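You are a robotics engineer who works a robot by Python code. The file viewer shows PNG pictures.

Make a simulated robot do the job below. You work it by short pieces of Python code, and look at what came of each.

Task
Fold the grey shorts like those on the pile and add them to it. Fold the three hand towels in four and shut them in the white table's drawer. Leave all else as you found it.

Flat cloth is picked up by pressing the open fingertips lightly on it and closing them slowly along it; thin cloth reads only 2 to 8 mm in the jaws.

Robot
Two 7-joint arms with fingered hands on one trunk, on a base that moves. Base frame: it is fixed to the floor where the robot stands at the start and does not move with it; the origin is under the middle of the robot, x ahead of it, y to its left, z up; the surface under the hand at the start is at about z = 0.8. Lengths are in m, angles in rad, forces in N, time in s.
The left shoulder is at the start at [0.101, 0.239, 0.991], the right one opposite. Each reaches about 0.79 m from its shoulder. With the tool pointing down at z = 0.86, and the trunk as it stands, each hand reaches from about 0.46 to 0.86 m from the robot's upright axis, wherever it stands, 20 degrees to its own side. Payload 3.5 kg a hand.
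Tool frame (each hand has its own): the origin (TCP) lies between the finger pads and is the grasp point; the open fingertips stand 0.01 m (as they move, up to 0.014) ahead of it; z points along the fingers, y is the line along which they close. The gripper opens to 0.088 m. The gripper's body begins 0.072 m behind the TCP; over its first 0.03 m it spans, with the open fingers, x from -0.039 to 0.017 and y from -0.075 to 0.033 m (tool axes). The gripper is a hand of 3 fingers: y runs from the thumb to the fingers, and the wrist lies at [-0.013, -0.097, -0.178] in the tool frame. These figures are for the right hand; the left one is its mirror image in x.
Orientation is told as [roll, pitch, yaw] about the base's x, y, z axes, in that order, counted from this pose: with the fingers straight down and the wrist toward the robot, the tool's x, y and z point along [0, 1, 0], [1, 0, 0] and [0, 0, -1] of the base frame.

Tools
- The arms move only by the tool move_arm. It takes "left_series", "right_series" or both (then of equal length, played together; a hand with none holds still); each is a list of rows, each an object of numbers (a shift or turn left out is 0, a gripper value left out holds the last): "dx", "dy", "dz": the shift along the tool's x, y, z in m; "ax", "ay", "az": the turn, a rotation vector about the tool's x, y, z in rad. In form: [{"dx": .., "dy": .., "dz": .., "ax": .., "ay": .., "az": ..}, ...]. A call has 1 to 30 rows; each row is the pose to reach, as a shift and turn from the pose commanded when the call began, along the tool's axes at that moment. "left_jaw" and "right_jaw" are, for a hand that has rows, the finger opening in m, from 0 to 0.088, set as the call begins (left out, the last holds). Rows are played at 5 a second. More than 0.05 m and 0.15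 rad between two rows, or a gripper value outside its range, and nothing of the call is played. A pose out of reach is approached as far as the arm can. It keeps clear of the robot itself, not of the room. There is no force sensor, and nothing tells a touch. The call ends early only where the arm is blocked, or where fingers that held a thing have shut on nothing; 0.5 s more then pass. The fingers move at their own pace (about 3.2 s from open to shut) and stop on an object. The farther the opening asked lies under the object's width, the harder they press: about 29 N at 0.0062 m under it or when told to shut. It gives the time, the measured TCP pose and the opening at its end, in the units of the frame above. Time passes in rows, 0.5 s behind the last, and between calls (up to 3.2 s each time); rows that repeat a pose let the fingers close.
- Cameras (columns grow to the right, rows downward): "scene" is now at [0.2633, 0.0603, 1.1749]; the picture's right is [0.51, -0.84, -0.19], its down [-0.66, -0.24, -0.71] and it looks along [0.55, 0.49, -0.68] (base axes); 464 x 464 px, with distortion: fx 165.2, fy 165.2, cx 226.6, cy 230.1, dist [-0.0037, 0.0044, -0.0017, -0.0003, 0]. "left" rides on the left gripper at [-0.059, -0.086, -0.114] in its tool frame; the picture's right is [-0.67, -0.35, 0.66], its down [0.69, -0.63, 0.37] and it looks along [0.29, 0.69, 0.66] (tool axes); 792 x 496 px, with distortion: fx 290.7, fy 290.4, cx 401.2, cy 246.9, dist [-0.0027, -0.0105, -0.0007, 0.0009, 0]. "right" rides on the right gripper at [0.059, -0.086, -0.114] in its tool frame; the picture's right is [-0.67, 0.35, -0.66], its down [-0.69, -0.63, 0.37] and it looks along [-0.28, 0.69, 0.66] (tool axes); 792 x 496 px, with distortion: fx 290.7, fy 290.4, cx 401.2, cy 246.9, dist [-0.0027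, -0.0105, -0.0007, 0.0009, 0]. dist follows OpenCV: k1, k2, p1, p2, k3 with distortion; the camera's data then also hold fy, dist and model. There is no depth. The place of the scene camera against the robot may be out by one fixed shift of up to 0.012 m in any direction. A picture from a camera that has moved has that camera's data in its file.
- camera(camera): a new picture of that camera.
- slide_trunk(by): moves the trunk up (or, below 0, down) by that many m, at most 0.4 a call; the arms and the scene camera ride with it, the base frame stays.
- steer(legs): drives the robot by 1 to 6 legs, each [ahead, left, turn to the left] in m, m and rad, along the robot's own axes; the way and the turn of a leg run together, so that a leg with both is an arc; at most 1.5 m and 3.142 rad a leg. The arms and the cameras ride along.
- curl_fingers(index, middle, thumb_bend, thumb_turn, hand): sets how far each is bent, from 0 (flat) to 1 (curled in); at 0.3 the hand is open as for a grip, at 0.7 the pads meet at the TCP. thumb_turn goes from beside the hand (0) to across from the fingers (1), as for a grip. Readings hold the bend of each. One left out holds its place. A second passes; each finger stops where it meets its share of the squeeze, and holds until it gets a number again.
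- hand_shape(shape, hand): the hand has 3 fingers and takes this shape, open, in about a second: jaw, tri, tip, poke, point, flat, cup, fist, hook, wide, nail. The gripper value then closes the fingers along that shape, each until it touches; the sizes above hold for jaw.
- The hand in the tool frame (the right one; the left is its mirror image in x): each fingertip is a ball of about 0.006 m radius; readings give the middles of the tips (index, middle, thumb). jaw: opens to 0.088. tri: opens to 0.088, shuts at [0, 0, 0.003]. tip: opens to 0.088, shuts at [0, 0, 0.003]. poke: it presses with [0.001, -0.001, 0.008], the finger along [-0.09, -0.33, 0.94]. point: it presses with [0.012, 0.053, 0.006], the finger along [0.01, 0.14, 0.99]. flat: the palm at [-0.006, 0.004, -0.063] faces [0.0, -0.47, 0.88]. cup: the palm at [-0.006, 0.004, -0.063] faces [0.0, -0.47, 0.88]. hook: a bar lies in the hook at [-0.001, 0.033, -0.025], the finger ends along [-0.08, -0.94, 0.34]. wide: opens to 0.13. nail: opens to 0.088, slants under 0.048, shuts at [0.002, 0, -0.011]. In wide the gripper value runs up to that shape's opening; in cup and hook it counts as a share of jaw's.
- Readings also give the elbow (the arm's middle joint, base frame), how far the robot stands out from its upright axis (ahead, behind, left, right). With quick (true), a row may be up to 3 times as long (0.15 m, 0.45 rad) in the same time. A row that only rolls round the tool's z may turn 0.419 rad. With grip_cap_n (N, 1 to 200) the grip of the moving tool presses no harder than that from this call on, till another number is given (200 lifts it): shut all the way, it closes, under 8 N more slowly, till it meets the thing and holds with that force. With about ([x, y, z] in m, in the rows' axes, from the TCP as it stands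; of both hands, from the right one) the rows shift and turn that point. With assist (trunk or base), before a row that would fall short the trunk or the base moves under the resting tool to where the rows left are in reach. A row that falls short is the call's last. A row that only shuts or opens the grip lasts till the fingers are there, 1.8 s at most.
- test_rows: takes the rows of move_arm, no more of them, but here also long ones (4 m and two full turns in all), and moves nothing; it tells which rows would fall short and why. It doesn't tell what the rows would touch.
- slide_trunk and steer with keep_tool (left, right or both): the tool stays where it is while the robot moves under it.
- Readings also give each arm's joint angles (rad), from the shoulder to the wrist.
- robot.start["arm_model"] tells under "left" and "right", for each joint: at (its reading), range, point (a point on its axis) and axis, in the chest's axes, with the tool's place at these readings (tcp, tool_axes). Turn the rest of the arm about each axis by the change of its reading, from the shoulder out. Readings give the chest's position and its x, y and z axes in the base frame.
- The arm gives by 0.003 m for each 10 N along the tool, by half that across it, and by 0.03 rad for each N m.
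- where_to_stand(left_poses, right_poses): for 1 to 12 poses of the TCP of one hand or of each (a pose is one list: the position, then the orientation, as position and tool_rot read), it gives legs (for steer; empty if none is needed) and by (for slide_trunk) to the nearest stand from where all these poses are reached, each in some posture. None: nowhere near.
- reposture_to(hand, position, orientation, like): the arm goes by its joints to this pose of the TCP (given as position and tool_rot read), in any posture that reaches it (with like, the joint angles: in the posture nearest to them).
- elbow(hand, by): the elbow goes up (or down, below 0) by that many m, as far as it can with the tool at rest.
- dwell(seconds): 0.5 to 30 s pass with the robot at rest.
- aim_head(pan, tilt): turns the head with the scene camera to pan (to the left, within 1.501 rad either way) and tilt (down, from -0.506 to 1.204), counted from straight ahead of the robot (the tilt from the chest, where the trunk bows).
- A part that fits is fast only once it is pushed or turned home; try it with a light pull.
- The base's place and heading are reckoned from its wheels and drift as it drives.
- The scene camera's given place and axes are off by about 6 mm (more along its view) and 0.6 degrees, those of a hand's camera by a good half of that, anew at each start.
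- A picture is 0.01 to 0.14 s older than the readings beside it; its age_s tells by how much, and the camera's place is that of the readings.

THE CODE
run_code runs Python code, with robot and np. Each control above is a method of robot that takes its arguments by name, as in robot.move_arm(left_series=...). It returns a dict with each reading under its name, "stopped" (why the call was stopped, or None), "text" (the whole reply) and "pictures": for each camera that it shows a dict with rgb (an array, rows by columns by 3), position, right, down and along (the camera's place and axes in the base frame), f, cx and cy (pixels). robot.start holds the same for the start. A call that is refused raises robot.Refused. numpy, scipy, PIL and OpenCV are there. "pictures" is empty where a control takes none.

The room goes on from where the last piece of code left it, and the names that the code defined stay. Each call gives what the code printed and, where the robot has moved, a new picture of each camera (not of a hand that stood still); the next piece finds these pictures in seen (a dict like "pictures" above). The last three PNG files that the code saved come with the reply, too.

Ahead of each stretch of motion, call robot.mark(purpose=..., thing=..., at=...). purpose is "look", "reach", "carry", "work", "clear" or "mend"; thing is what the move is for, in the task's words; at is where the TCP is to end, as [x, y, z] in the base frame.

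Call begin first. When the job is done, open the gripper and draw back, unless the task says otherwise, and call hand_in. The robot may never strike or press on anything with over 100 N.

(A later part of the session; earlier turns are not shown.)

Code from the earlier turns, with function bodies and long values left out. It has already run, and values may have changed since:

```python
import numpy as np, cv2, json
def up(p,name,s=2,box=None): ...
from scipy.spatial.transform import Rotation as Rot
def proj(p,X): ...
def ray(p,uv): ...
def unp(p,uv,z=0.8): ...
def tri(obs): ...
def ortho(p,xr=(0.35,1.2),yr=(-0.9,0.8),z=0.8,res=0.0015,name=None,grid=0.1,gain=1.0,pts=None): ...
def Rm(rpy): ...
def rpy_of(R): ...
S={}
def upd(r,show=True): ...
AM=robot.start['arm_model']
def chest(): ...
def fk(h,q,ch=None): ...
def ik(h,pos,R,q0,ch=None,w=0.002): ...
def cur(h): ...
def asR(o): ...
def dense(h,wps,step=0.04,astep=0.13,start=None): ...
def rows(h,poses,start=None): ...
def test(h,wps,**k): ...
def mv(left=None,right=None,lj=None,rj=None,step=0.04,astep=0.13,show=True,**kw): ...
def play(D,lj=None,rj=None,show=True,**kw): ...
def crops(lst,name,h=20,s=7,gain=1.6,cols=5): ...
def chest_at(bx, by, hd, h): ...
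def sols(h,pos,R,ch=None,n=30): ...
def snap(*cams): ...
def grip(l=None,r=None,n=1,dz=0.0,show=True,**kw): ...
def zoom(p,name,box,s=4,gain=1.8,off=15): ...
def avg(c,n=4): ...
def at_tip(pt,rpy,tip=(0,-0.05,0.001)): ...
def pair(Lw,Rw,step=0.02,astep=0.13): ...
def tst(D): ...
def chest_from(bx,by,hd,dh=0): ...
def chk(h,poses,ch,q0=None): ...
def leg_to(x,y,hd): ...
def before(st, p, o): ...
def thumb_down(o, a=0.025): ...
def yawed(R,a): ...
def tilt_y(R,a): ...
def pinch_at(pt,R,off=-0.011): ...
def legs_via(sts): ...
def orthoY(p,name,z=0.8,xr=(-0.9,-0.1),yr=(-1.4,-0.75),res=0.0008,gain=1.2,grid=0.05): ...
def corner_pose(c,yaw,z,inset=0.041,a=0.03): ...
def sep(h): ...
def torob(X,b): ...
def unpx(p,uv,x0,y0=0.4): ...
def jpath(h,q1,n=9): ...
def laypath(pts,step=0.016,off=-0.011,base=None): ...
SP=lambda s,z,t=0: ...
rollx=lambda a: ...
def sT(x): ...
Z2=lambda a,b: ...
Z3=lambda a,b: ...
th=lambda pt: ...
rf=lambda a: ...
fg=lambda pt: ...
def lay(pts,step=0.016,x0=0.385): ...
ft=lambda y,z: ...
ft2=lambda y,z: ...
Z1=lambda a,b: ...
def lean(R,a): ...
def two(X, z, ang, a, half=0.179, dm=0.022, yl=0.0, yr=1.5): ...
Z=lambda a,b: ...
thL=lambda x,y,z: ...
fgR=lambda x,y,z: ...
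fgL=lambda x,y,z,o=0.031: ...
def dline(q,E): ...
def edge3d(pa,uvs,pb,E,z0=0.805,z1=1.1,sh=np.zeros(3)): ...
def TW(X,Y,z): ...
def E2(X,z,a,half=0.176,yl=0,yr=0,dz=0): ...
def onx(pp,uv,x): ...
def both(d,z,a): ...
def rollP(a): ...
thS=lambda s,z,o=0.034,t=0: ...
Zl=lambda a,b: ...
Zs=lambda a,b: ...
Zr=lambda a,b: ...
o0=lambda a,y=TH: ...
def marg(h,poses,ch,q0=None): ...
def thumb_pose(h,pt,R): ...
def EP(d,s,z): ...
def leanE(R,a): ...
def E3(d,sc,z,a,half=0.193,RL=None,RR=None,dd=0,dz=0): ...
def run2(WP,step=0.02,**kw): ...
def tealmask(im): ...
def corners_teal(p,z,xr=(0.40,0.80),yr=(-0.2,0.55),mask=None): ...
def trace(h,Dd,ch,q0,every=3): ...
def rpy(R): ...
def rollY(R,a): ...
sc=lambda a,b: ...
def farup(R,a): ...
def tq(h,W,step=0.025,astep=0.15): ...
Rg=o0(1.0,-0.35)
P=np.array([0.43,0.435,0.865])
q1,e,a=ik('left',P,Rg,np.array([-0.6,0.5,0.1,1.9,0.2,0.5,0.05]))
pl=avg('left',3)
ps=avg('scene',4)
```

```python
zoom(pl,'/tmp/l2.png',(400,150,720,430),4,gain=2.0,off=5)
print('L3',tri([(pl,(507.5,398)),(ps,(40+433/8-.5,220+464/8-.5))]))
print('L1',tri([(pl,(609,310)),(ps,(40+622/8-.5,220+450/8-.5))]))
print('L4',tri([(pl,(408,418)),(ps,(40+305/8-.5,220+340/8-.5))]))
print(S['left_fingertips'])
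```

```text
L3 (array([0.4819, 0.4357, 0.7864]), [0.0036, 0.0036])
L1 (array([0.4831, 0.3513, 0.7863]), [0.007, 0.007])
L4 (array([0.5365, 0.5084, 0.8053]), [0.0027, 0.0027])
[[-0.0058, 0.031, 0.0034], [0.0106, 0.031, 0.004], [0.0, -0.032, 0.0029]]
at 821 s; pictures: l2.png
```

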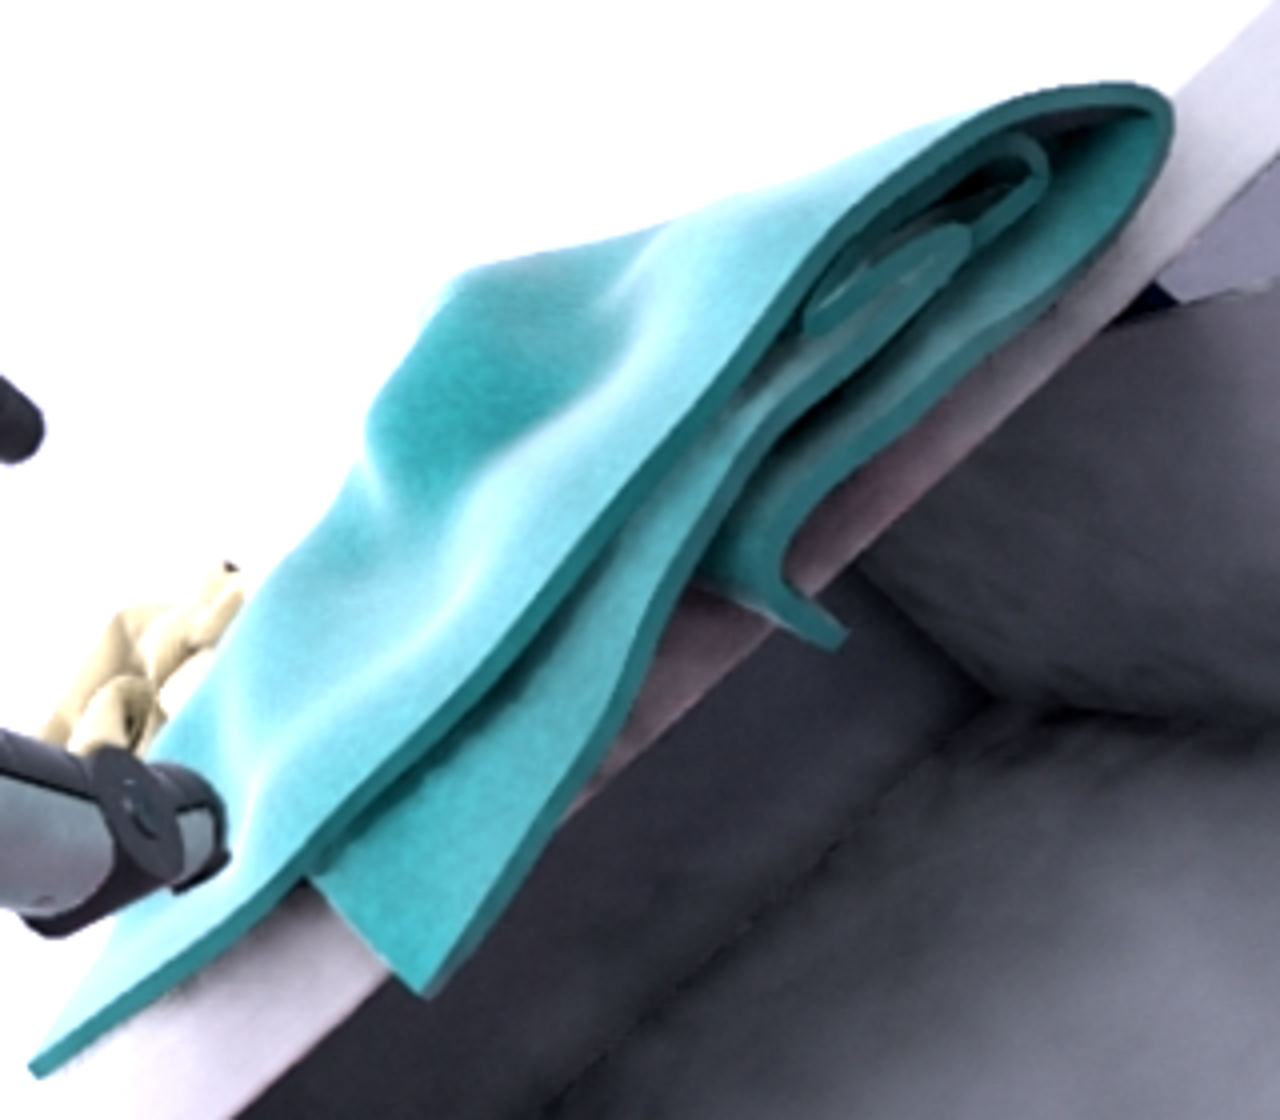

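```python
Rg=o0(0.82,-0.12)
ft=np.array([0.002,0.0455,0.003])
def fpose(pt,R,ft=ft): return (np.array(pt)-R@ft,R)
A=np.array([0.573,0.479,0.8065]);B=np.array([0.529,0.488,0.8065])
W=[fpose(A+[-0.025,0,0.075],Rg)+(0.02,),fpose(A+[0,0,0.02],Rg)+(0.018,),fpose(A,Rg)+(0.007,),fpose(B,Rg)+(0.009,),fpose(B+[-0.004,0,0.012],Rg)+(0.012,)]
Dd=dense('left',W,0.02,0.1)
q=trace('left',Dd,None,S['left_joint angles'],3)
for p,R in Dd[::3]: print(p.round(3),'thumb',(p+R@np.array([0,-0.046,0.001])).round(3),'wrist',(p+R@np.array([0.013,-0.097,-0.178])).round(3))
print(len(Dd),tst({'left':Dd}))
```

```text
[0.446 0.444 0.862] 0.0 m0.62 [-0.53  1.01  0.09  1.68  0.16  0.77  0.41] [0.02 0.47 1.03]
   [0.498 0.472 0.853] 0.0 m0.76 [-0.39  1.03  0.08  1.64  0.27  0.47  0.49] [0.05 0.47 1.02]
   [0.527 0.481 0.823] 0.0 m0.91 [-0.24  0.99 -0.02  1.51  0.27  0.42  0.5 ] [0.08 0.47 1.  ]
   [0.54  0.481 0.789] 0.0 m1.01 [-0.14  0.94 -0.1   1.36  0.21  0.51  0.47] [0.1  0.46 0.98]
   [0.531 0.483 0.775] 0.0 m1.01 [-0.14  0.93 -0.11  1.32  0.19  0.55  0.44] [0.1  0.45 0.98]
   [0.505 0.488 0.775] 0.0 m0.93 [-0.22  0.93 -0.08  1.36  0.19  0.59  0.43] [0.08 0.45 0.98]
   [0.492 0.49  0.787] 0.0 m0.86 [-0.29  0.95 -0.04  1.42  0.21  0.58  0.43] [0.07 0.46 0.99]
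min marg 0.62 maxerr 0.000
[0.446 0.444 0.862] thumb [0.422 0.452 0.824] wrist [0.258 0.517 0.884]
[0.498 0.472 0.853] thumb [0.469 0.477 0.818] wrist [0.305 0.518 0.897]
[0.527 0.481 0.823] thumb [0.497 0.485 0.788] wrist [0.334 0.517 0.873]
[0.54  0.481 0.789] thumb [0.509 0.485 0.754] wrist [0.346 0.517 0.839]
[0.531 0.483 0.775] thumb [0.501 0.486 0.741] wrist [0.338 0.519 0.826]
[0.505 0.488 0.775] thumb [0.474 0.492 0.741] wrist [0.311 0.525 0.826]
[0.492 0.49  0.787] thumb [0.461 0.494 0.753] wrist [0.298 0.526 0.838]
19 True
at 821 s; pictures: scene
```

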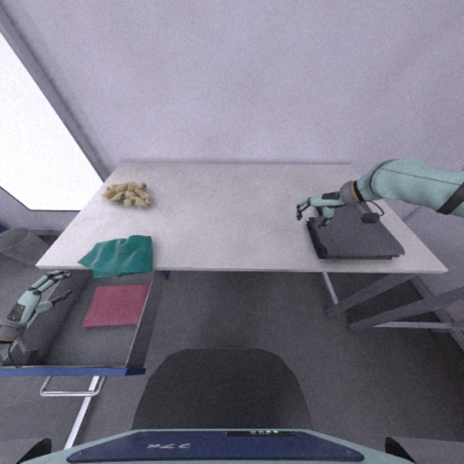

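```python
robot.mark(purpose='reach',thing='teal hand towel',at=Dd[-1][0].round(3).tolist())
play({'left':Dd},lj=0.08)
print(S['left_fingertips'])
pl=avg('left',3);ps=avg('scene',4)
zoom(pl,'/tmp/l.png',(300,100,720,450),3,gain=1.6,off=0)
zoom(ps,'/tmp/s2.png',(40,220,170,320),8,gain=1.5,off=0)
```

```text
t 825.2 stopped None
  left [0.4924, 0.4901, 0.787] [0.003, -0.822, -0.12] gap 0.077 q [-0.304, 0.944, -0.028, 1.44, 0.218, 0.572, 0.417] elb [0.063, 0.458, 0.991]
  right [0.5639, -0.2981, 0.9794] [0.002, -0.002, 0.915] gap 0.0483 q [1.283, 1.489, -1.21, 1.876, 2.117, -0.918, -0.122] elb [0.271, -0.532, 1.203]
  base [0.0749, -0.0251, -0.028] trunk [-0.239, 0.216] chest [0.0856, -0.0251, 1.1614] [0.9917, -0.0245, -0.1266] out [0.54, 0.26, 0.61, 0.57]
[[-0.0046, 0.0452, 0.0023], [0.0092, 0.0454, 0.0032], [-0.0004, -0.0458, 0.0018]]
at 825 s; pictures: scene, left, l.png, s2.png
```

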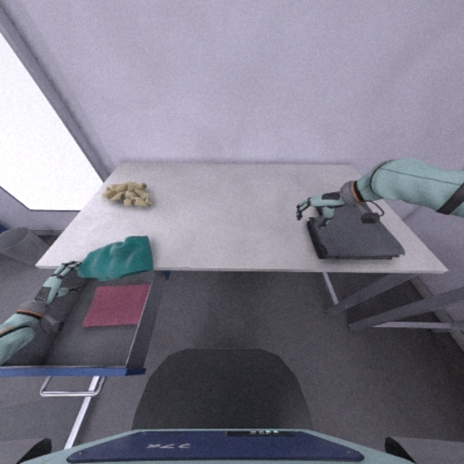

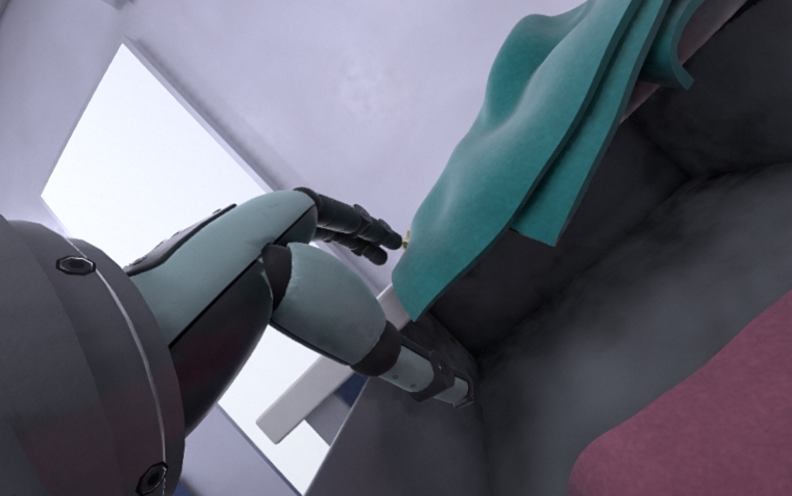

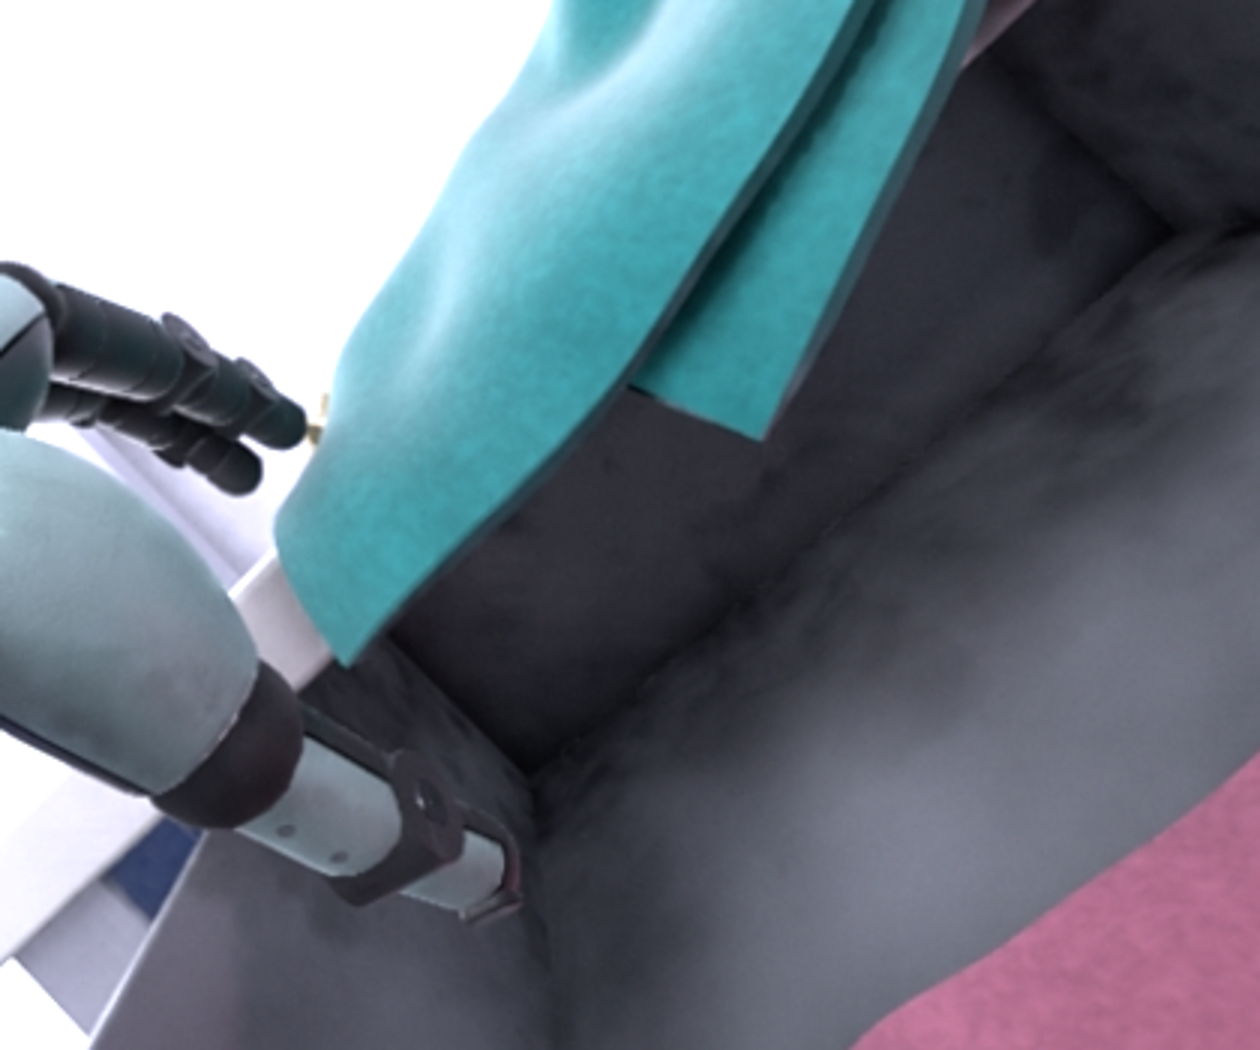

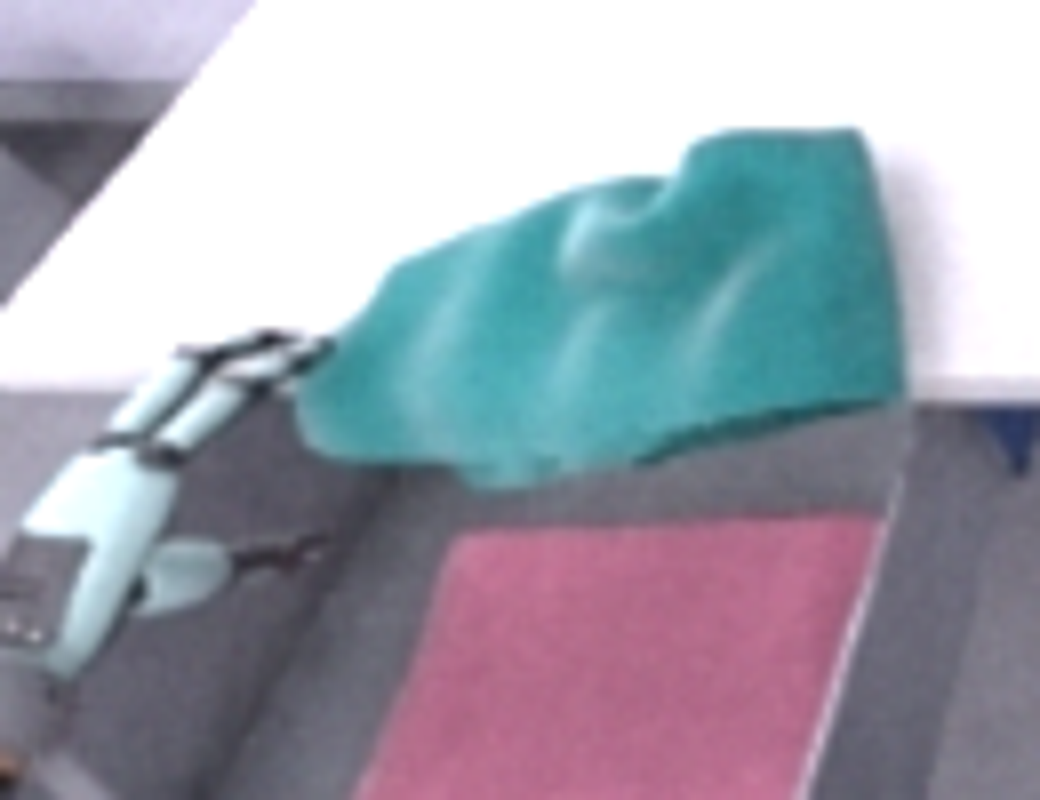

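```python
print('L4',tri([(pl,(414.7,321)),(ps,(40+330/8-.5,220+460/8-.5))]))
print('L2',tri([(pl,(554.5,246)),(ps,(40+478/8-.5,220+491/8-.5))]))
for z in (0.76,0.77,0.78,0.79): print(unp(ps,(40+330/8-.5,220+460/8-.5),z))
p=pl
d=ray(p,(414.7,321))[0]
for t in (0.15,0.16,0.17,0.18,0.19): print((p['position']+t*d).round(3))
d=ray(p,(392,275))[0]
for t in (0.16,0.17,0.18,0.19,0.2): print('bend',(p['position']+t*d).round(3))
```

```text
L4 (array([0.4909, 0.4968, 0.7784]), [0.0019, 0.0019])
L2 (array([0.4783, 0.4276, 0.766 ]), [0.0023, 0.0023])
[[0.4992 0.511  0.76  ]]
[[0.4946 0.5019 0.77  ]]
[[0.4899 0.4927 0.78  ]]
[[0.4853 0.4836 0.79  ]]
[0.486 0.497 0.78 ]
[0.495 0.5   0.779]
[0.504 0.503 0.777]
[0.514 0.506 0.776]
[0.523 0.509 0.774]
bend [0.499 0.492 0.805]
bend [0.509 0.495 0.805]
bend [0.518 0.497 0.805]
bend [0.528 0.5   0.805]
bend [0.538 0.502 0.805]
at 825 s; pictures: none, as the robot has not moved
```

```python
def tpose(pt,R,op): return (np.array(pt)-R@np.array([0,-(op/2+0.0062),0.0025]),R)
Ra=o0(0.84,-0.12);Rb=o0(0.95,-0.2)
W=[tpose((0.486,0.485,0.760),Ra,0.064)+(0.01,),tpose((0.503,0.481,0.769),Ra,0.064)+(0.01,),tpose((0.502,0.480,0.802),Rb,0.064)+(0.01,)]
Dd=dense('left',W,0.01,0.06)
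robot.mark(purpose='reach',thing='teal hand towel',at=[0.502,0.48,0.81])
if tst({'left':Dd}):
    play({'left':Dd},lj=0.064,show=False)
pl=avg('left',2)
zoom(pl,'/tmp/l.png',(300,150,720,450),3,gain=1.6,off=0)
print(cur('left')[0],S['left_finger_gap'])
```

```text
[0.522  0.4757 0.8344] 0.0655
at 828 s; pictures: scene, left, l.png
```

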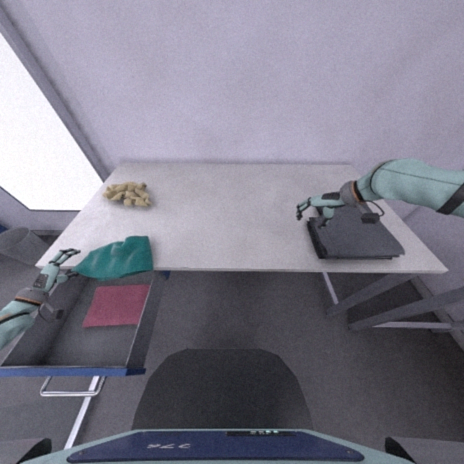

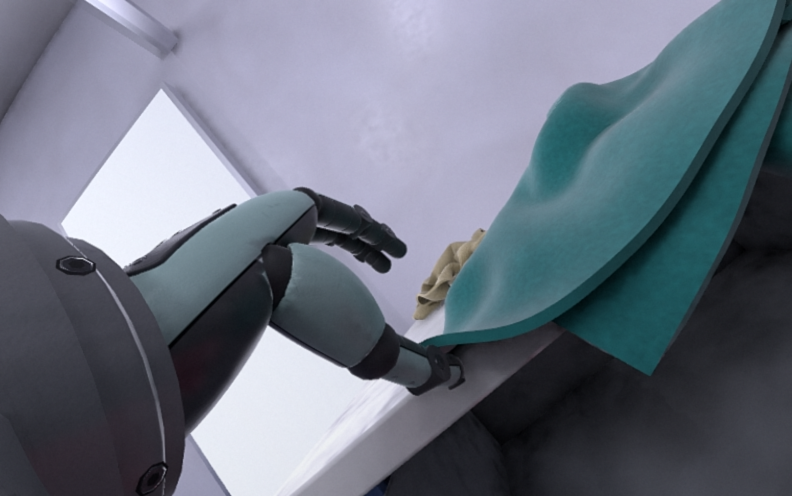

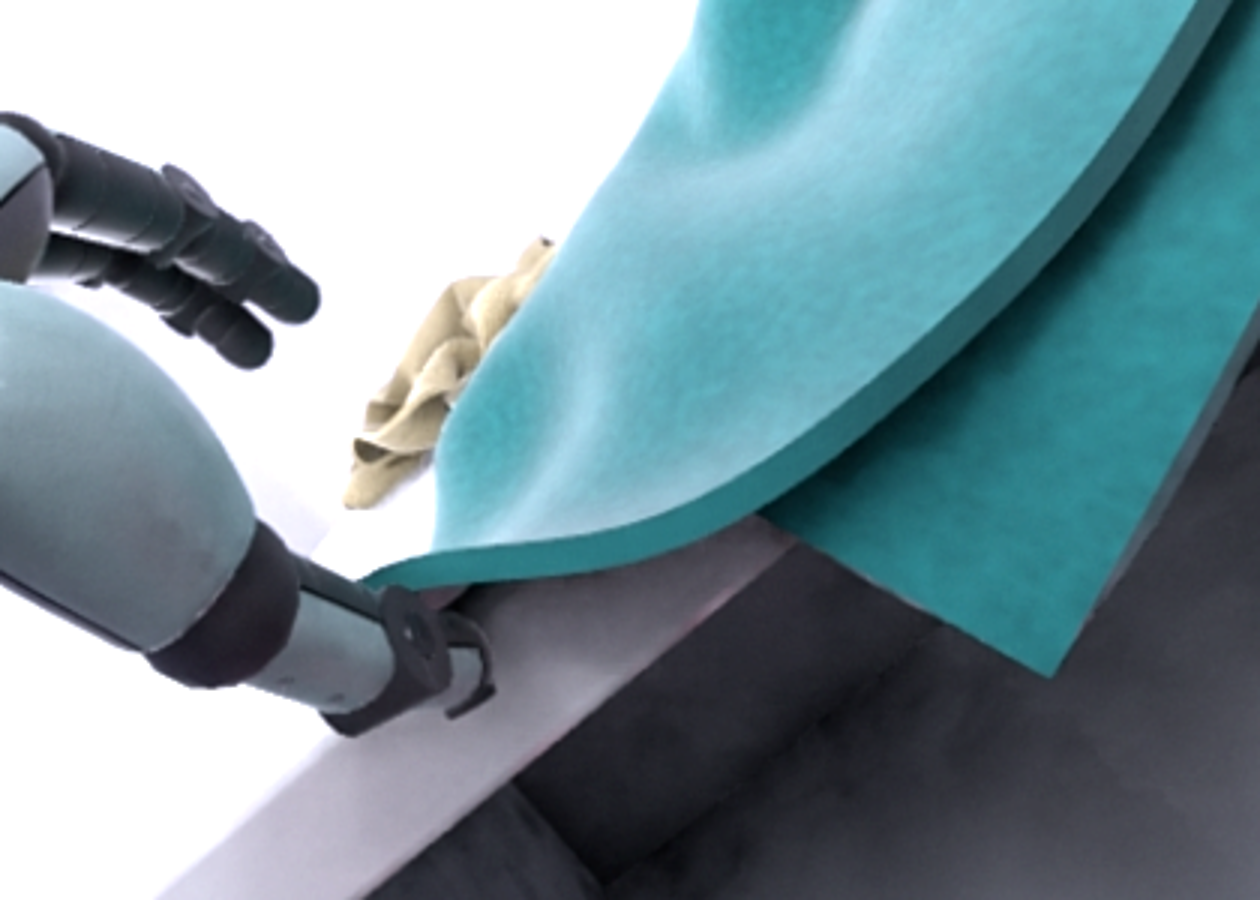

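```python
p,R=cur('left')
tgt=tpose((0.504,0.479,0.810),Rb,0.003)
Dd=[(p+(tgt[0]-p)*(i+1)/13,Rb) for i in range(13)]
play({'left':Dd},lj=0.0)
print(sep('left'))
pl=avg('left',2)
zoom(pl,'/tmp/l.png',(300,150,720,450),3,gain=1.6,off=0)
```

```text
t 830.9 stopped None
  left [0.5068, 0.4785, 0.8177] [0.0, -0.955, -0.204] gap 0.0 q [-0.262, 0.963, -0.04, 1.407, 0.161, 0.752, 0.396] elb [0.075, 0.461, 0.992]
  right [0.5639, -0.2981, 0.9794] [0.002, -0.002, 0.915] gap 0.0483 q [1.281, 1.489, -1.21, 1.878, 2.117, -0.918, -0.122] elb [0.271, -0.532, 1.203]
  base [0.075, -0.0251, -0.028] trunk [-0.239, 0.216] chest [0.0857, -0.025, 1.1614] [0.9916, -0.0245, -0.1267] out [0.54, 0.26, 0.62, 0.57]
(0.0082, -0.0038)
at 831 s; pictures: scene, left, l.png
```

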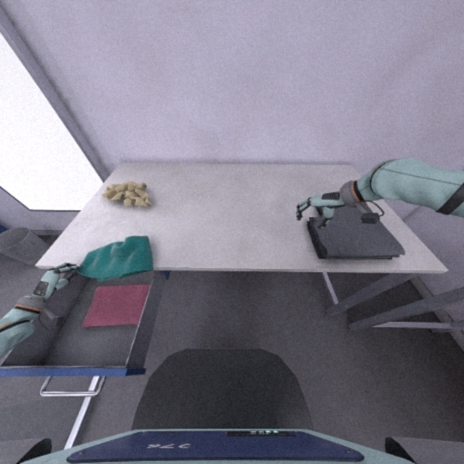

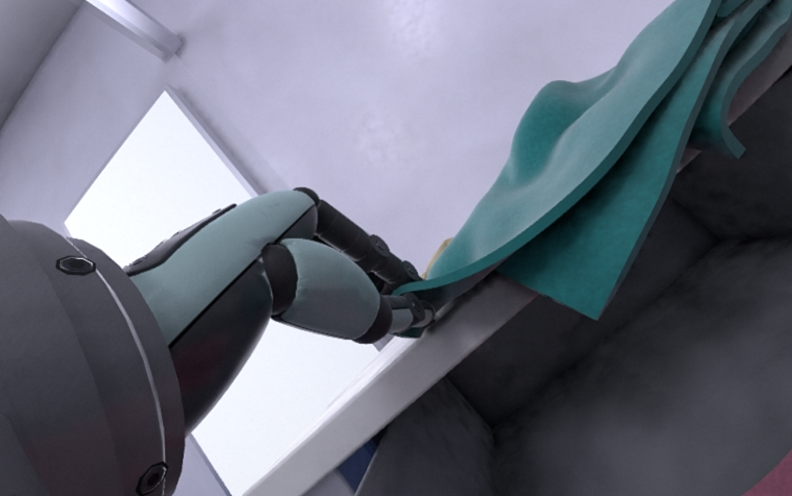

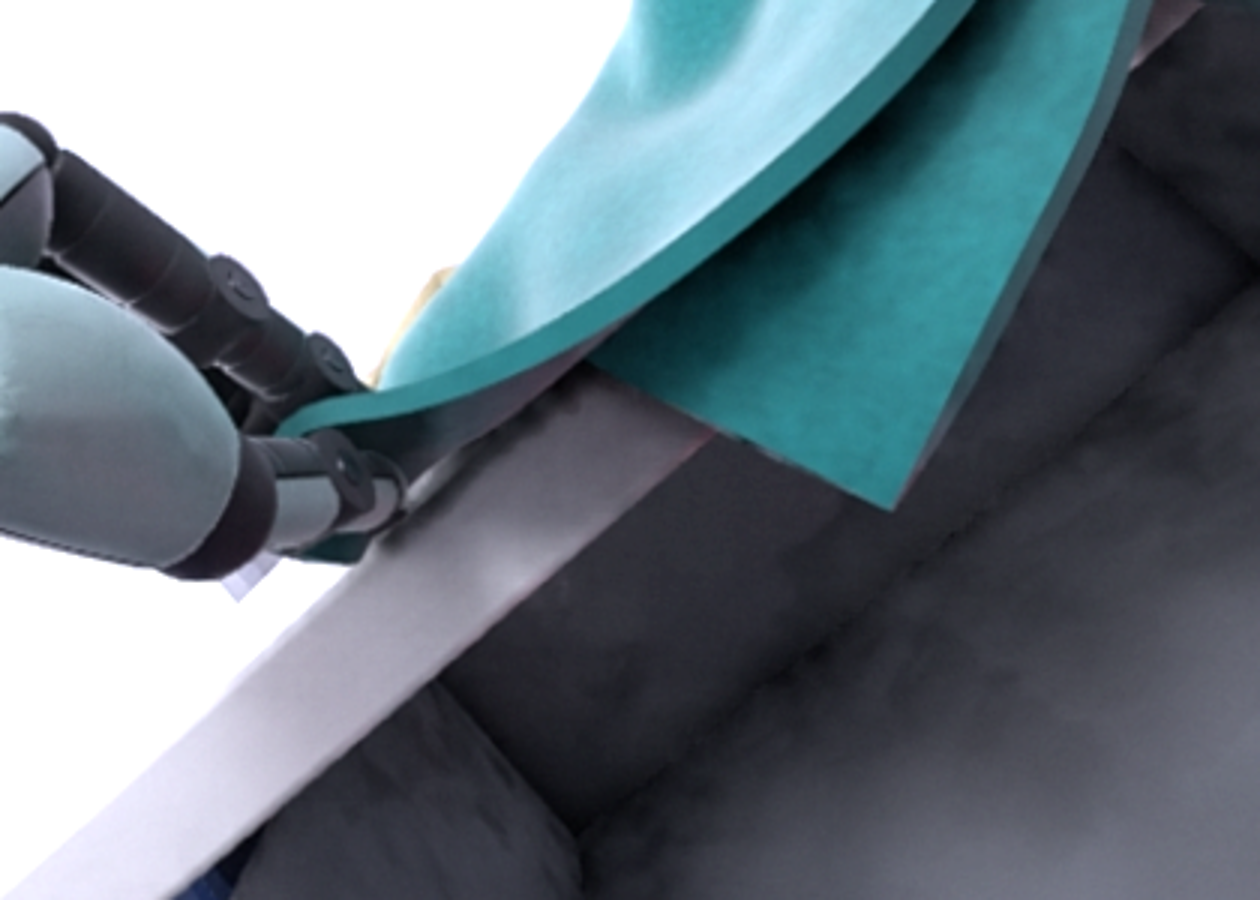

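```python
W=[((0.55,0.46,0.87),o0(0.95,-0.2),0.02),((0.63,0.38,0.98),o0(0.95,-0.25),0.03),((0.65,0.24,1.16),o0(1.0,-0.35),0.035),((0.63,0.14,1.31),o0(1.05,-0.45),0.03),((0.62,0.12,1.355),o0(1.05,-0.45),0.015)]
Dd=dense('left',W,0.03,0.1)
q=trace('left',Dd,None,S['left_joint angles'],4)
robot.mark(purpose='mend',thing='teal hand towel',at=[0.62,0.12,1.355])
if tst({'left':Dd}):
    play({'left':Dd})
print(sep('left'))
ps=avg('scene',4);pr=avg('right',3)
zoom(ps,'/tmp/s.png',(100,0,330,300),4,gain=1.4,off=0)
zoom(pr,'/tmp/r.png',(0,0,792,496),1.4,gain=1.2,off=0)
```

```text
[0.518 0.474 0.831] 0.0 m0.91 [-0.24  0.98 -0.04  1.43  0.18  0.69  0.42] [0.08 0.46 0.99]
   [0.563 0.447 0.888] 0.0 m0.91 [-0.18  1.03  0.01  1.6   0.29  0.43  0.5 ] [0.1  0.47 1.01]
   [0.617 0.393 0.962] 0.0 m0.76 [-0.02  1.09  0.    1.76  0.41  0.12  0.61] [0.14 0.48 1.02]
   [0.639 0.32  1.057] 0.0 m0.55 [ 0.15  1.13  0.02  1.97  0.53 -0.24  0.75] [0.18 0.48 1.03]
   [0.65 0.24 1.16] 0.0 m0.43 [ 0.49  1.16 -0.07  2.09  0.68 -0.59  0.91] [0.25 0.47 1.06]
   [0.639 0.183 1.246] 0.0 m0.38 [ 0.8   1.19 -0.16  2.13  0.84 -0.82  1.02] [0.3  0.46 1.1 ]
   [0.628 0.135 1.321] 0.0 m0.42 [ 1.13  1.15 -0.26  2.09  0.98 -1.01  1.08] [0.35 0.44 1.15]
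   [0.62  0.12  1.355] 0.0 m0.45 [ 1.27  1.14 -0.3   2.06  1.05 -1.11  1.12] [0.36 0.42 1.17]
min marg 0.38 maxerr 0.000
t 837.7 stopped None
  left [0.6206, 0.1209, 1.3553] [0.002, -1.052, -0.454] gap 0.0 q [1.265, 1.143, -0.288, 2.073, 1.058, -1.124, 1.122] elb [0.362, 0.424, 1.174]
  right [0.564, -0.2989, 0.9791] [0.002, -0.002, 0.915] gap 0.0483 q [1.281, 1.494, -1.208, 1.883, 2.115, -0.916, -0.12] elb [0.27, -0.533, 1.204]
  base [0.0749, -0.0251, -0.028] trunk [-0.239, 0.216] chest [0.0871, -0.0259, 1.1614] [0.9915, -0.0244, -0.1279] out [0.56, 0.26, 0.53, 0.58]
(0.0081, -0.0039)
at 838 s; pictures: scene, left, s.png, r.png
```

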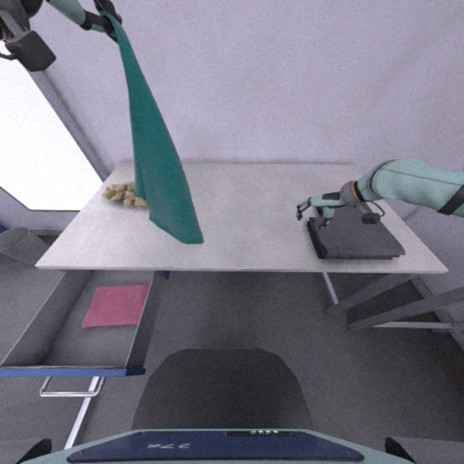

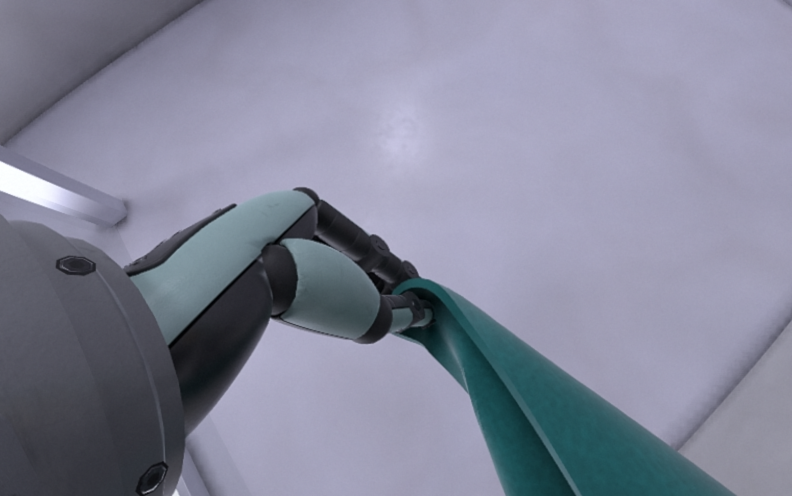

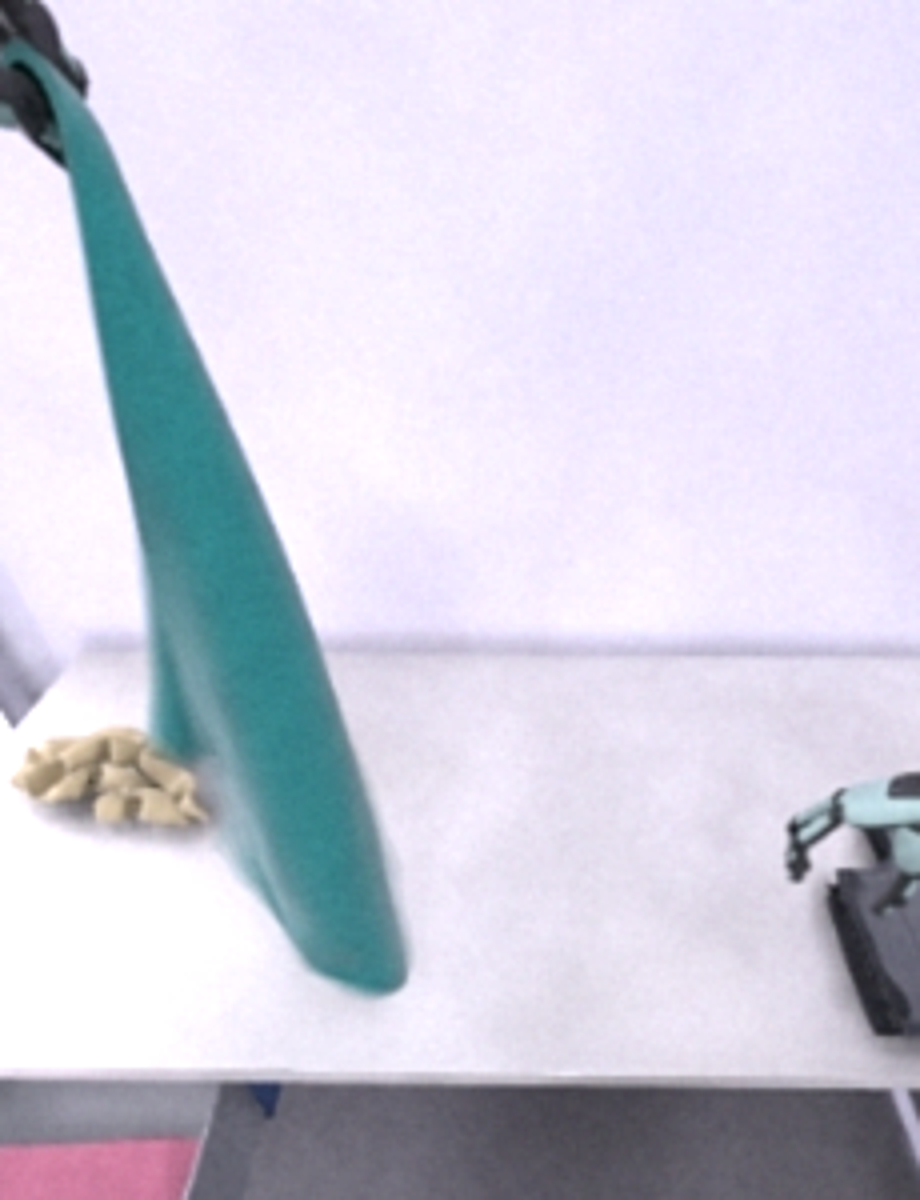

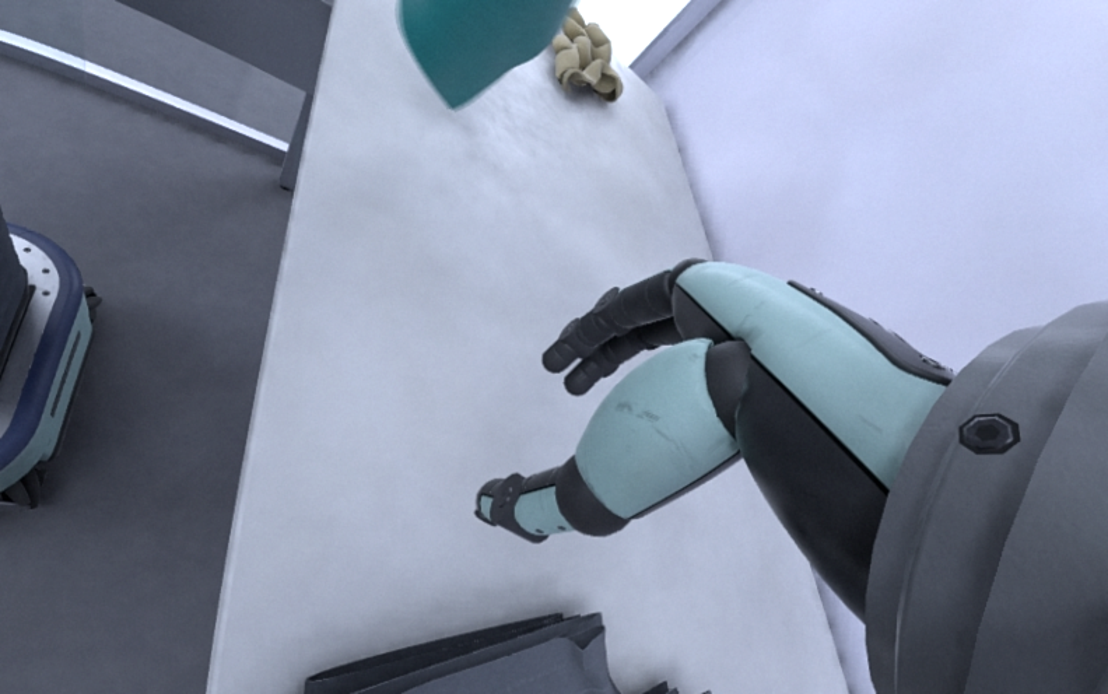

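```python
ps=avg('scene',6);pr=avg('right',3)
zoom(ps,'/tmp/s.png',(100,100,260,270),7,gain=1.8,off=10)
zoom(pr,'/tmp/r.png',(240,0,480,140),4,gain=1.6,off=0)
print(ps['position'])
```

```text
[ 0.2282 -0.0295  1.3497]
at 842 s; pictures: s.png, r.png
```

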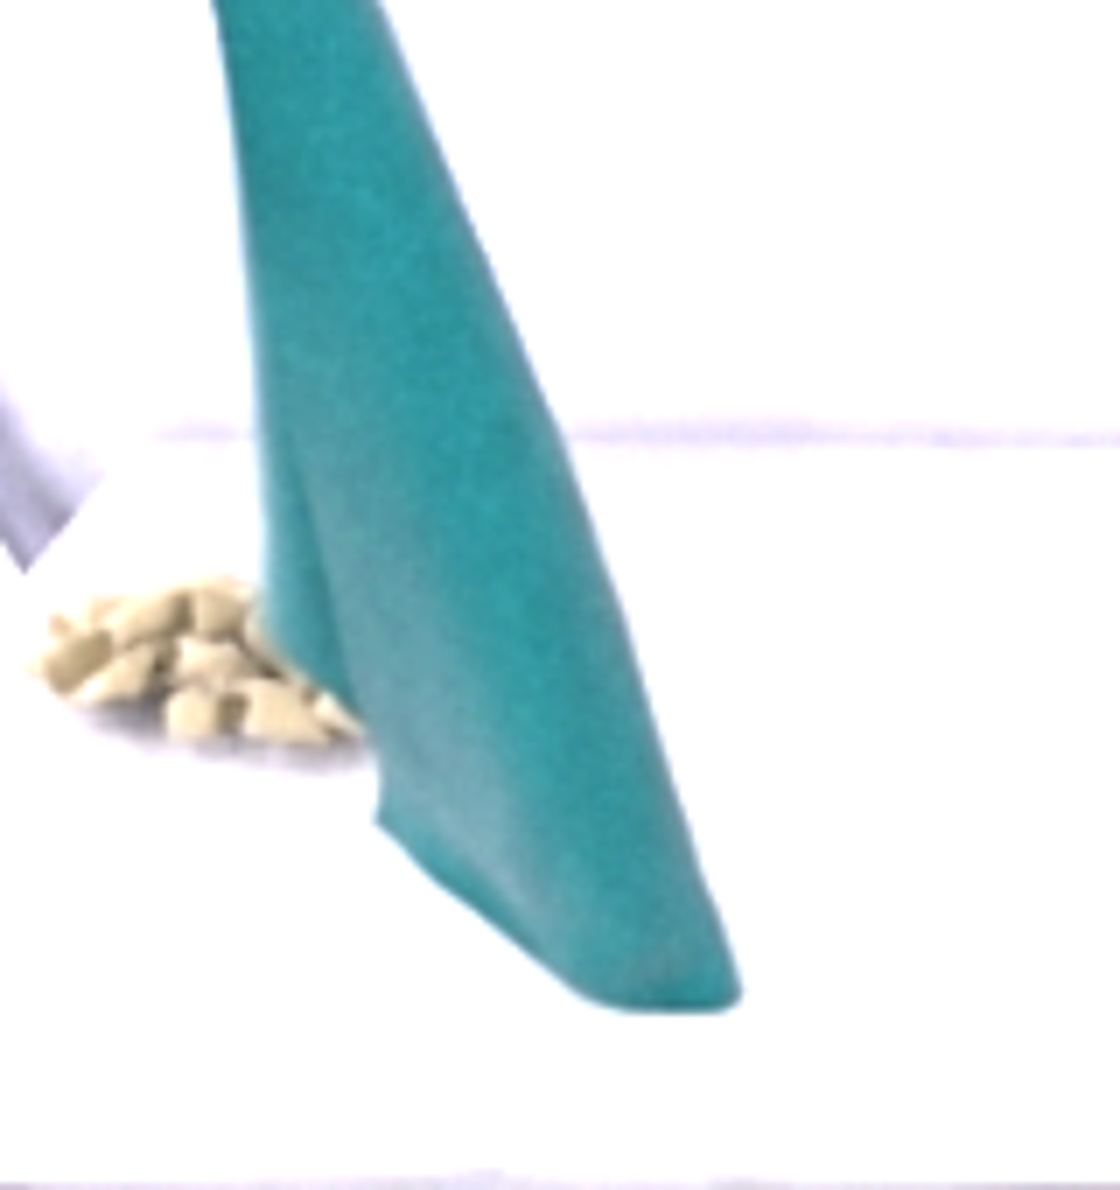

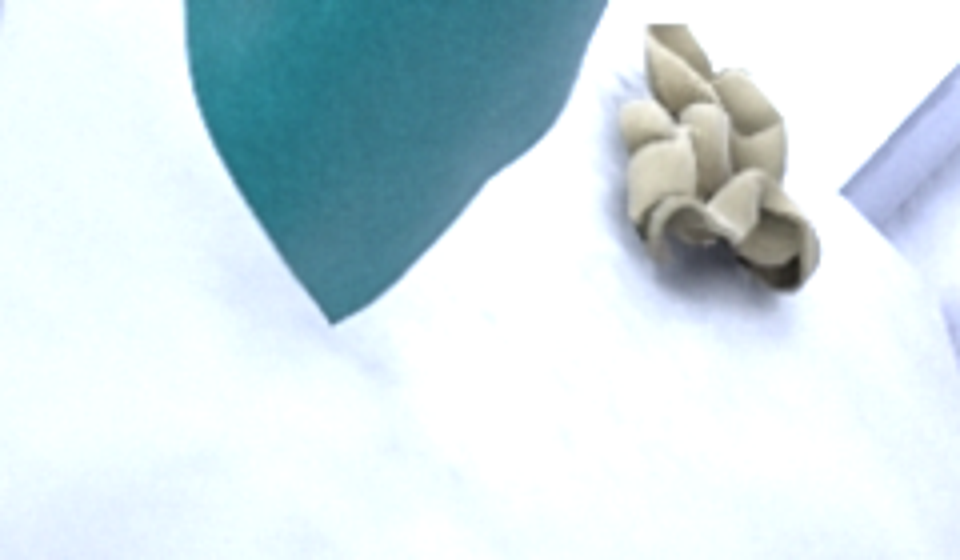

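```python
G=cur('left')[0]
def onsphere(p,uv,c,r,far=True):
    d=ray(p,uv)[0];o=p['position']-c;b=o@d;disc=b*b-(o@o-r*r)
    t=-b+np.sqrt(disc) if far else -b-np.sqrt(disc)
    return p['position']+t*d
for (a,b),s in [((376,822),0),((440,885),0.025),((520,945),0.05),((600,1005),0.08),((735,1008),0.13)]:
    for L in (0.42,0.43):
        print((a,b),onsphere(ps,(100+a/7-.5,100+b/7-.5),G,np.hypot(L,s-0.018)).round(3))
print('low',onsphere(pr,(240+333/4,325/4),G,0.505).round(3),onsphere(pr,(240+333/4,325/4),G,0.505,False).round(3))
```

```text
(376, 822) [0.627 0.21  0.945]
(376, 822) [0.636 0.215 0.936]
(440, 885) [0.59  0.173 0.94 ]
(440, 885) [0.599 0.178 0.93 ]
(520, 945) [0.553 0.129 0.94 ]
(520, 945) [0.562 0.133 0.928]
(600, 1005) [0.515 0.087 0.946]
(600, 1005) [0.524 0.09  0.933]
(735, 1008) [0.513 0.029 0.944]
(735, 1008) [0.522 0.031 0.931]
low [0.596 0.013 0.863] [ 0.494 -0.253  1.04 ]
at 842 s; pictures: none, as the robot has not moved
```

```python
def HS(hd,pitch=0.0,roll=0.0):
    R=np.array([[0,0,1],[0,-1,0],[1,0,0]],float).T
    return Rot.from_euler('z',hd).as_matrix()@Rot.from_euler('y',pitch).as_matrix()@R@Rot.from_euler('z',roll).as_matrix()
print(HS(0))
b=S['robot x, y, heading']
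for dh in (0.0,0.1):
    ch=chest_from(b[0],b[1],b[2],dh)
    print('dh',dh)
    for Gp,yw_,td in [((0.60,0.10,1.33),1.0,0.2),((0.58,0.14,1.33),1.4,0.2),((0.58,0.14,1.33),1.4,0.0),((0.58,0.14,1.33),1.8,0.0)]:
        Dd=dense('left',[(Gp,o0(td,yw_))],0.03,0.12)
        print(Gp,yw_,td,marg('left',Dd,ch))
    for P_,hd,pt in [((0.525,0.05,0.92),0.35,0.2),((0.53,0.05,0.92),0.8,0.2),((0.55,0.05,0.92),1.1,0.2)]:
        Dd=dense('right',[((0.48,-0.14,0.97),HS(hd,pt)),(P_,HS(hd,pt))],0.03,0.12)
        print('R',P_,hd,marg('right',Dd,ch))
```

```text
[[ 0.  0.  1.]
 [ 0. -1.  0.]
 [ 1.  0.  0.]]
dh 0.0
(0.6, 0.1, 1.33) 1.0 0.2 (0.14, 0.0, array([ 2.49,  0.71, -1.7 ,  1.19,  2.69, -2.7 ,  2.86]), array([0.35, 0.22, 1.41]))
(0.58, 0.14, 1.33) 1.4 0.2 (0.05, 0.018, array([ 2.73,  0.66, -2.28,  1.23,  2.81, -2.38,  2.81]), array([0.31, 0.2 , 1.45]))
(0.58, 0.14, 1.33) 1.4 0.0 (0.05, 0.025, array([ 2.67,  0.79, -2.12,  1.24,  2.81, -2.36,  2.84]), array([0.32, 0.24, 1.44]))
(0.58, 0.14, 1.33) 1.8 0.0 (0.05, 0.06, array([ 2.73,  0.76, -2.35,  1.29,  2.81, -2.19,  2.95]), array([0.3 , 0.23, 1.44]))
R (0.525, 0.05, 0.92) 0.35 (0.05, 0.01, array([ 0.14, -0.35, -0.85,  1.64, -1.06, -1.41,  2.95]), array([ 0.14, -0.14,  0.88]))
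R (0.53, 0.05, 0.92) 0.8 (0.05, 0.001, array([-0.06, -0.35, -0.67,  1.84, -0.87, -0.66,  2.22]), array([ 0.09, -0.15,  0.88]))
R (0.55, 0.05, 0.92) 1.1 (0.08, 0.0, array([ 0.16, -0.13, -0.57,  1.87, -0.15, -0.65,  1.81]), array([ 0.15, -0.21,  0.86]))
dh 0.1
(0.6, 0.1, 1.33) 1.0 0.2 (0.05, 0.0, array([ 2.13,  0.7 , -1.58,  1.36,  2.44, -2.58,  2.95]), array([0.36, 0.24, 1.46]))
(0.58, 0.14, 1.33) 1.4 0.2 (0.05, 0.0, array([ 1.63, -0.34,  0.65,  1.24, -0.44, -2.81,  1.95]), array([0.36, 0.03, 1.26]))
(0.58, 0.14, 1.33) 1.4 0.0 (0.05, 0.0, array([ 1.77, -0.35,  0.92,  1.23, -0.45, -2.81,  1.96]), array([0.36, 0.02, 1.3 ]))
(0.58, 0.14, 1.33) 1.8 0.0 (0.05, 0.003, array([ 2.01, -0.31,  1.44,  0.97, -0.82, -2.81,  2.45]), array([0.35, 0.02, 1.35]))
R (0.525, 0.05, 0.92) 0.35 (0.05, 0.033, array([ 0.  , -0.35, -0.68,  1.45, -1.19, -1.08,  2.95]), array([ 0.1 , -0.15,  0.99]))
R (0.53, 0.05, 0.92) 0.8 (0.05, 0.0, array([-0.06, -0.35, -0.5 ,  1.41, -1.51, -0.41,  2.85]), array([ 0.09, -0.15,  0.99]))
R (0.55, 0.05, 0.92) 1.1 (0.46, 0.0, array([ 0.59,  0.29, -1.22,  1.44,  2.  ,  0.85, -0.23]), array([ 0.26, -0.31,  1.02]))
at 842 s; pictures: none, as the robot has not moved
```

```python
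for Gp in [(0.62,0.02,1.33),(0.64,0.06,1.33)]:
  for yw_,td in [(0.3,0.9),(0.5,0.8),(0.7,0.8),(0.9,0.8),(0.7,1.05),(1.0,1.05)]:
    Dd=dense('left',[(Gp,o0(td,yw_))],0.03,0.12)
    print(Gp,yw_,td,marg('left',Dd,None),tq('left',[(Gp,o0(td,yw_))])[1][:90])
```

```text
(0.62, 0.02, 1.33) 0.3 0.9 (0.17, 0.0, array([ 1.64,  0.38, -0.58,  1.82,  0.94, -2.69,  1.96]), array([0.45, 0.19, 1.18])) every row is in reach
(0.62, 0.02, 1.33) 0.5 0.8 (0.05, 0.0, array([ 1.63,  0.09, -0.37,  1.61,  0.63, -2.81,  1.83]), array([0.44, 0.12, 1.16])) every row is in reach
(0.62, 0.02, 1.33) 0.7 0.8 (0.05, 0.0, array([ 1.67, -0.02, -0.31,  1.43,  0.37, -2.81,  1.82]), array([0.43, 0.08, 1.16])) every row is in reach
(0.62, 0.02, 1.33) 0.9 0.8 (0.05, 0.0, array([ 1.73, -0.12, -0.23,  1.21,  0.14, -2.81,  1.86]), array([0.41, 0.06, 1.17])) every row is in reach
(0.62, 0.02, 1.33) 0.7 1.05 (0.05, 0.0, array([ 1.63,  0.15, -0.6 ,  1.54,  0.46, -2.81,  1.94]), array([0.44, 0.13, 1.16])) every row is in reach
(0.62, 0.02, 1.33) 1.0 1.05 (0.05, 0.0, array([ 1.69, -0.03, -0.48,  1.2 ,  0.11, -2.81,  1.92]), array([0.42, 0.08, 1.16])) every row is in reach
(0.64, 0.06, 1.33) 0.3 0.9 (0.34, 0.0, array([ 1.61,  0.54, -0.59,  1.85,  0.94, -2.53,  1.89]), array([0.45, 0.24, 1.19])) every row is in reach
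(0.64, 0.06, 1.33) 0.5 0.8 (0.05, 0.0, array([ 1.62,  0.28, -0.43,  1.66,  0.84, -2.81,  1.92]), array([0.45, 0.17, 1.17])) every row is in reach
(0.64, 0.06, 1.33) 0.7 0.8 (0.05, 0.0, array([ 1.64,  0.13, -0.35,  1.49,  0.51, -2.81,  1.85]), array([0.44, 0.12, 1.16])) every row is in reach
(0.64, 0.06, 1.33) 0.9 0.8 (0.05, 0.0, array([ 1.69,  0.02, -0.28,  1.28,  0.27, -2.81,  1.87]), array([0.43, 0.09, 1.17])) every row is in reach
(0.64, 0.06, 1.33) 0.7 1.05 (0.14, 0.0, array([ 1.6 ,  0.28, -0.61,  1.6 ,  0.49, -2.73,  1.9 ]), array([0.45, 0.17, 1.16])) every row is in reach
(0.64, 0.06, 1.33) 1.0 1.05 (0.05, 0.0, array([ 1.66,  0.11, -0.53,  1.27,  0.24, -2.81,  1.94]), array([0.44, 0.11, 1.17])) every row is in reach
at 844 s; pictures: scene
```

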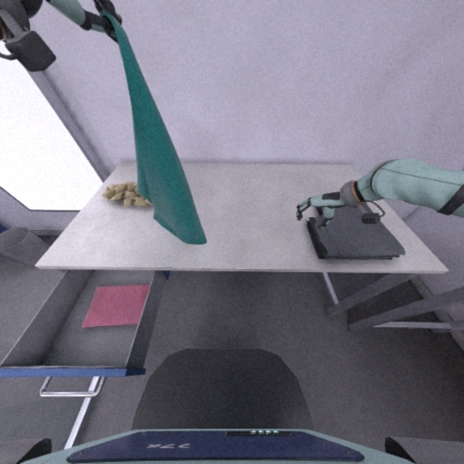

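```python
W=[((0.635,0.04,1.33),o0(0.95,0.62),0.01)]
Dd=dense('left',W,0.01,0.085)
robot.mark(purpose='work',thing='teal hand towel',at=[0.635,0.04,1.33])
if tst({'left':Dd}): play({'left':Dd})
print(sep('left'))
```

```text
t 847.0 stopped None
  left [0.6352, 0.0394, 1.3299] [0.005, -0.948, 0.616] gap 0.0 q [1.63, 0.216, -0.539, 1.6, 0.614, -2.81, 1.937] elb [0.448, 0.149, 1.167]
  right [0.564, -0.2991, 0.9791] [0.002, -0.002, 0.915] gap 0.0483 q [1.283, 1.492, -1.21, 1.885, 2.112, -0.915, -0.117] elb [0.27, -0.533, 1.204]
  base [0.0749, -0.0251, -0.028] trunk [-0.239, 0.216] chest [0.0873, -0.027, 1.1618] [0.9915, -0.0243, -0.1277] out [0.58, 0.26, 0.3, 0.58]
(0.0079, -0.004)
at 847 s; pictures: scene, left
```

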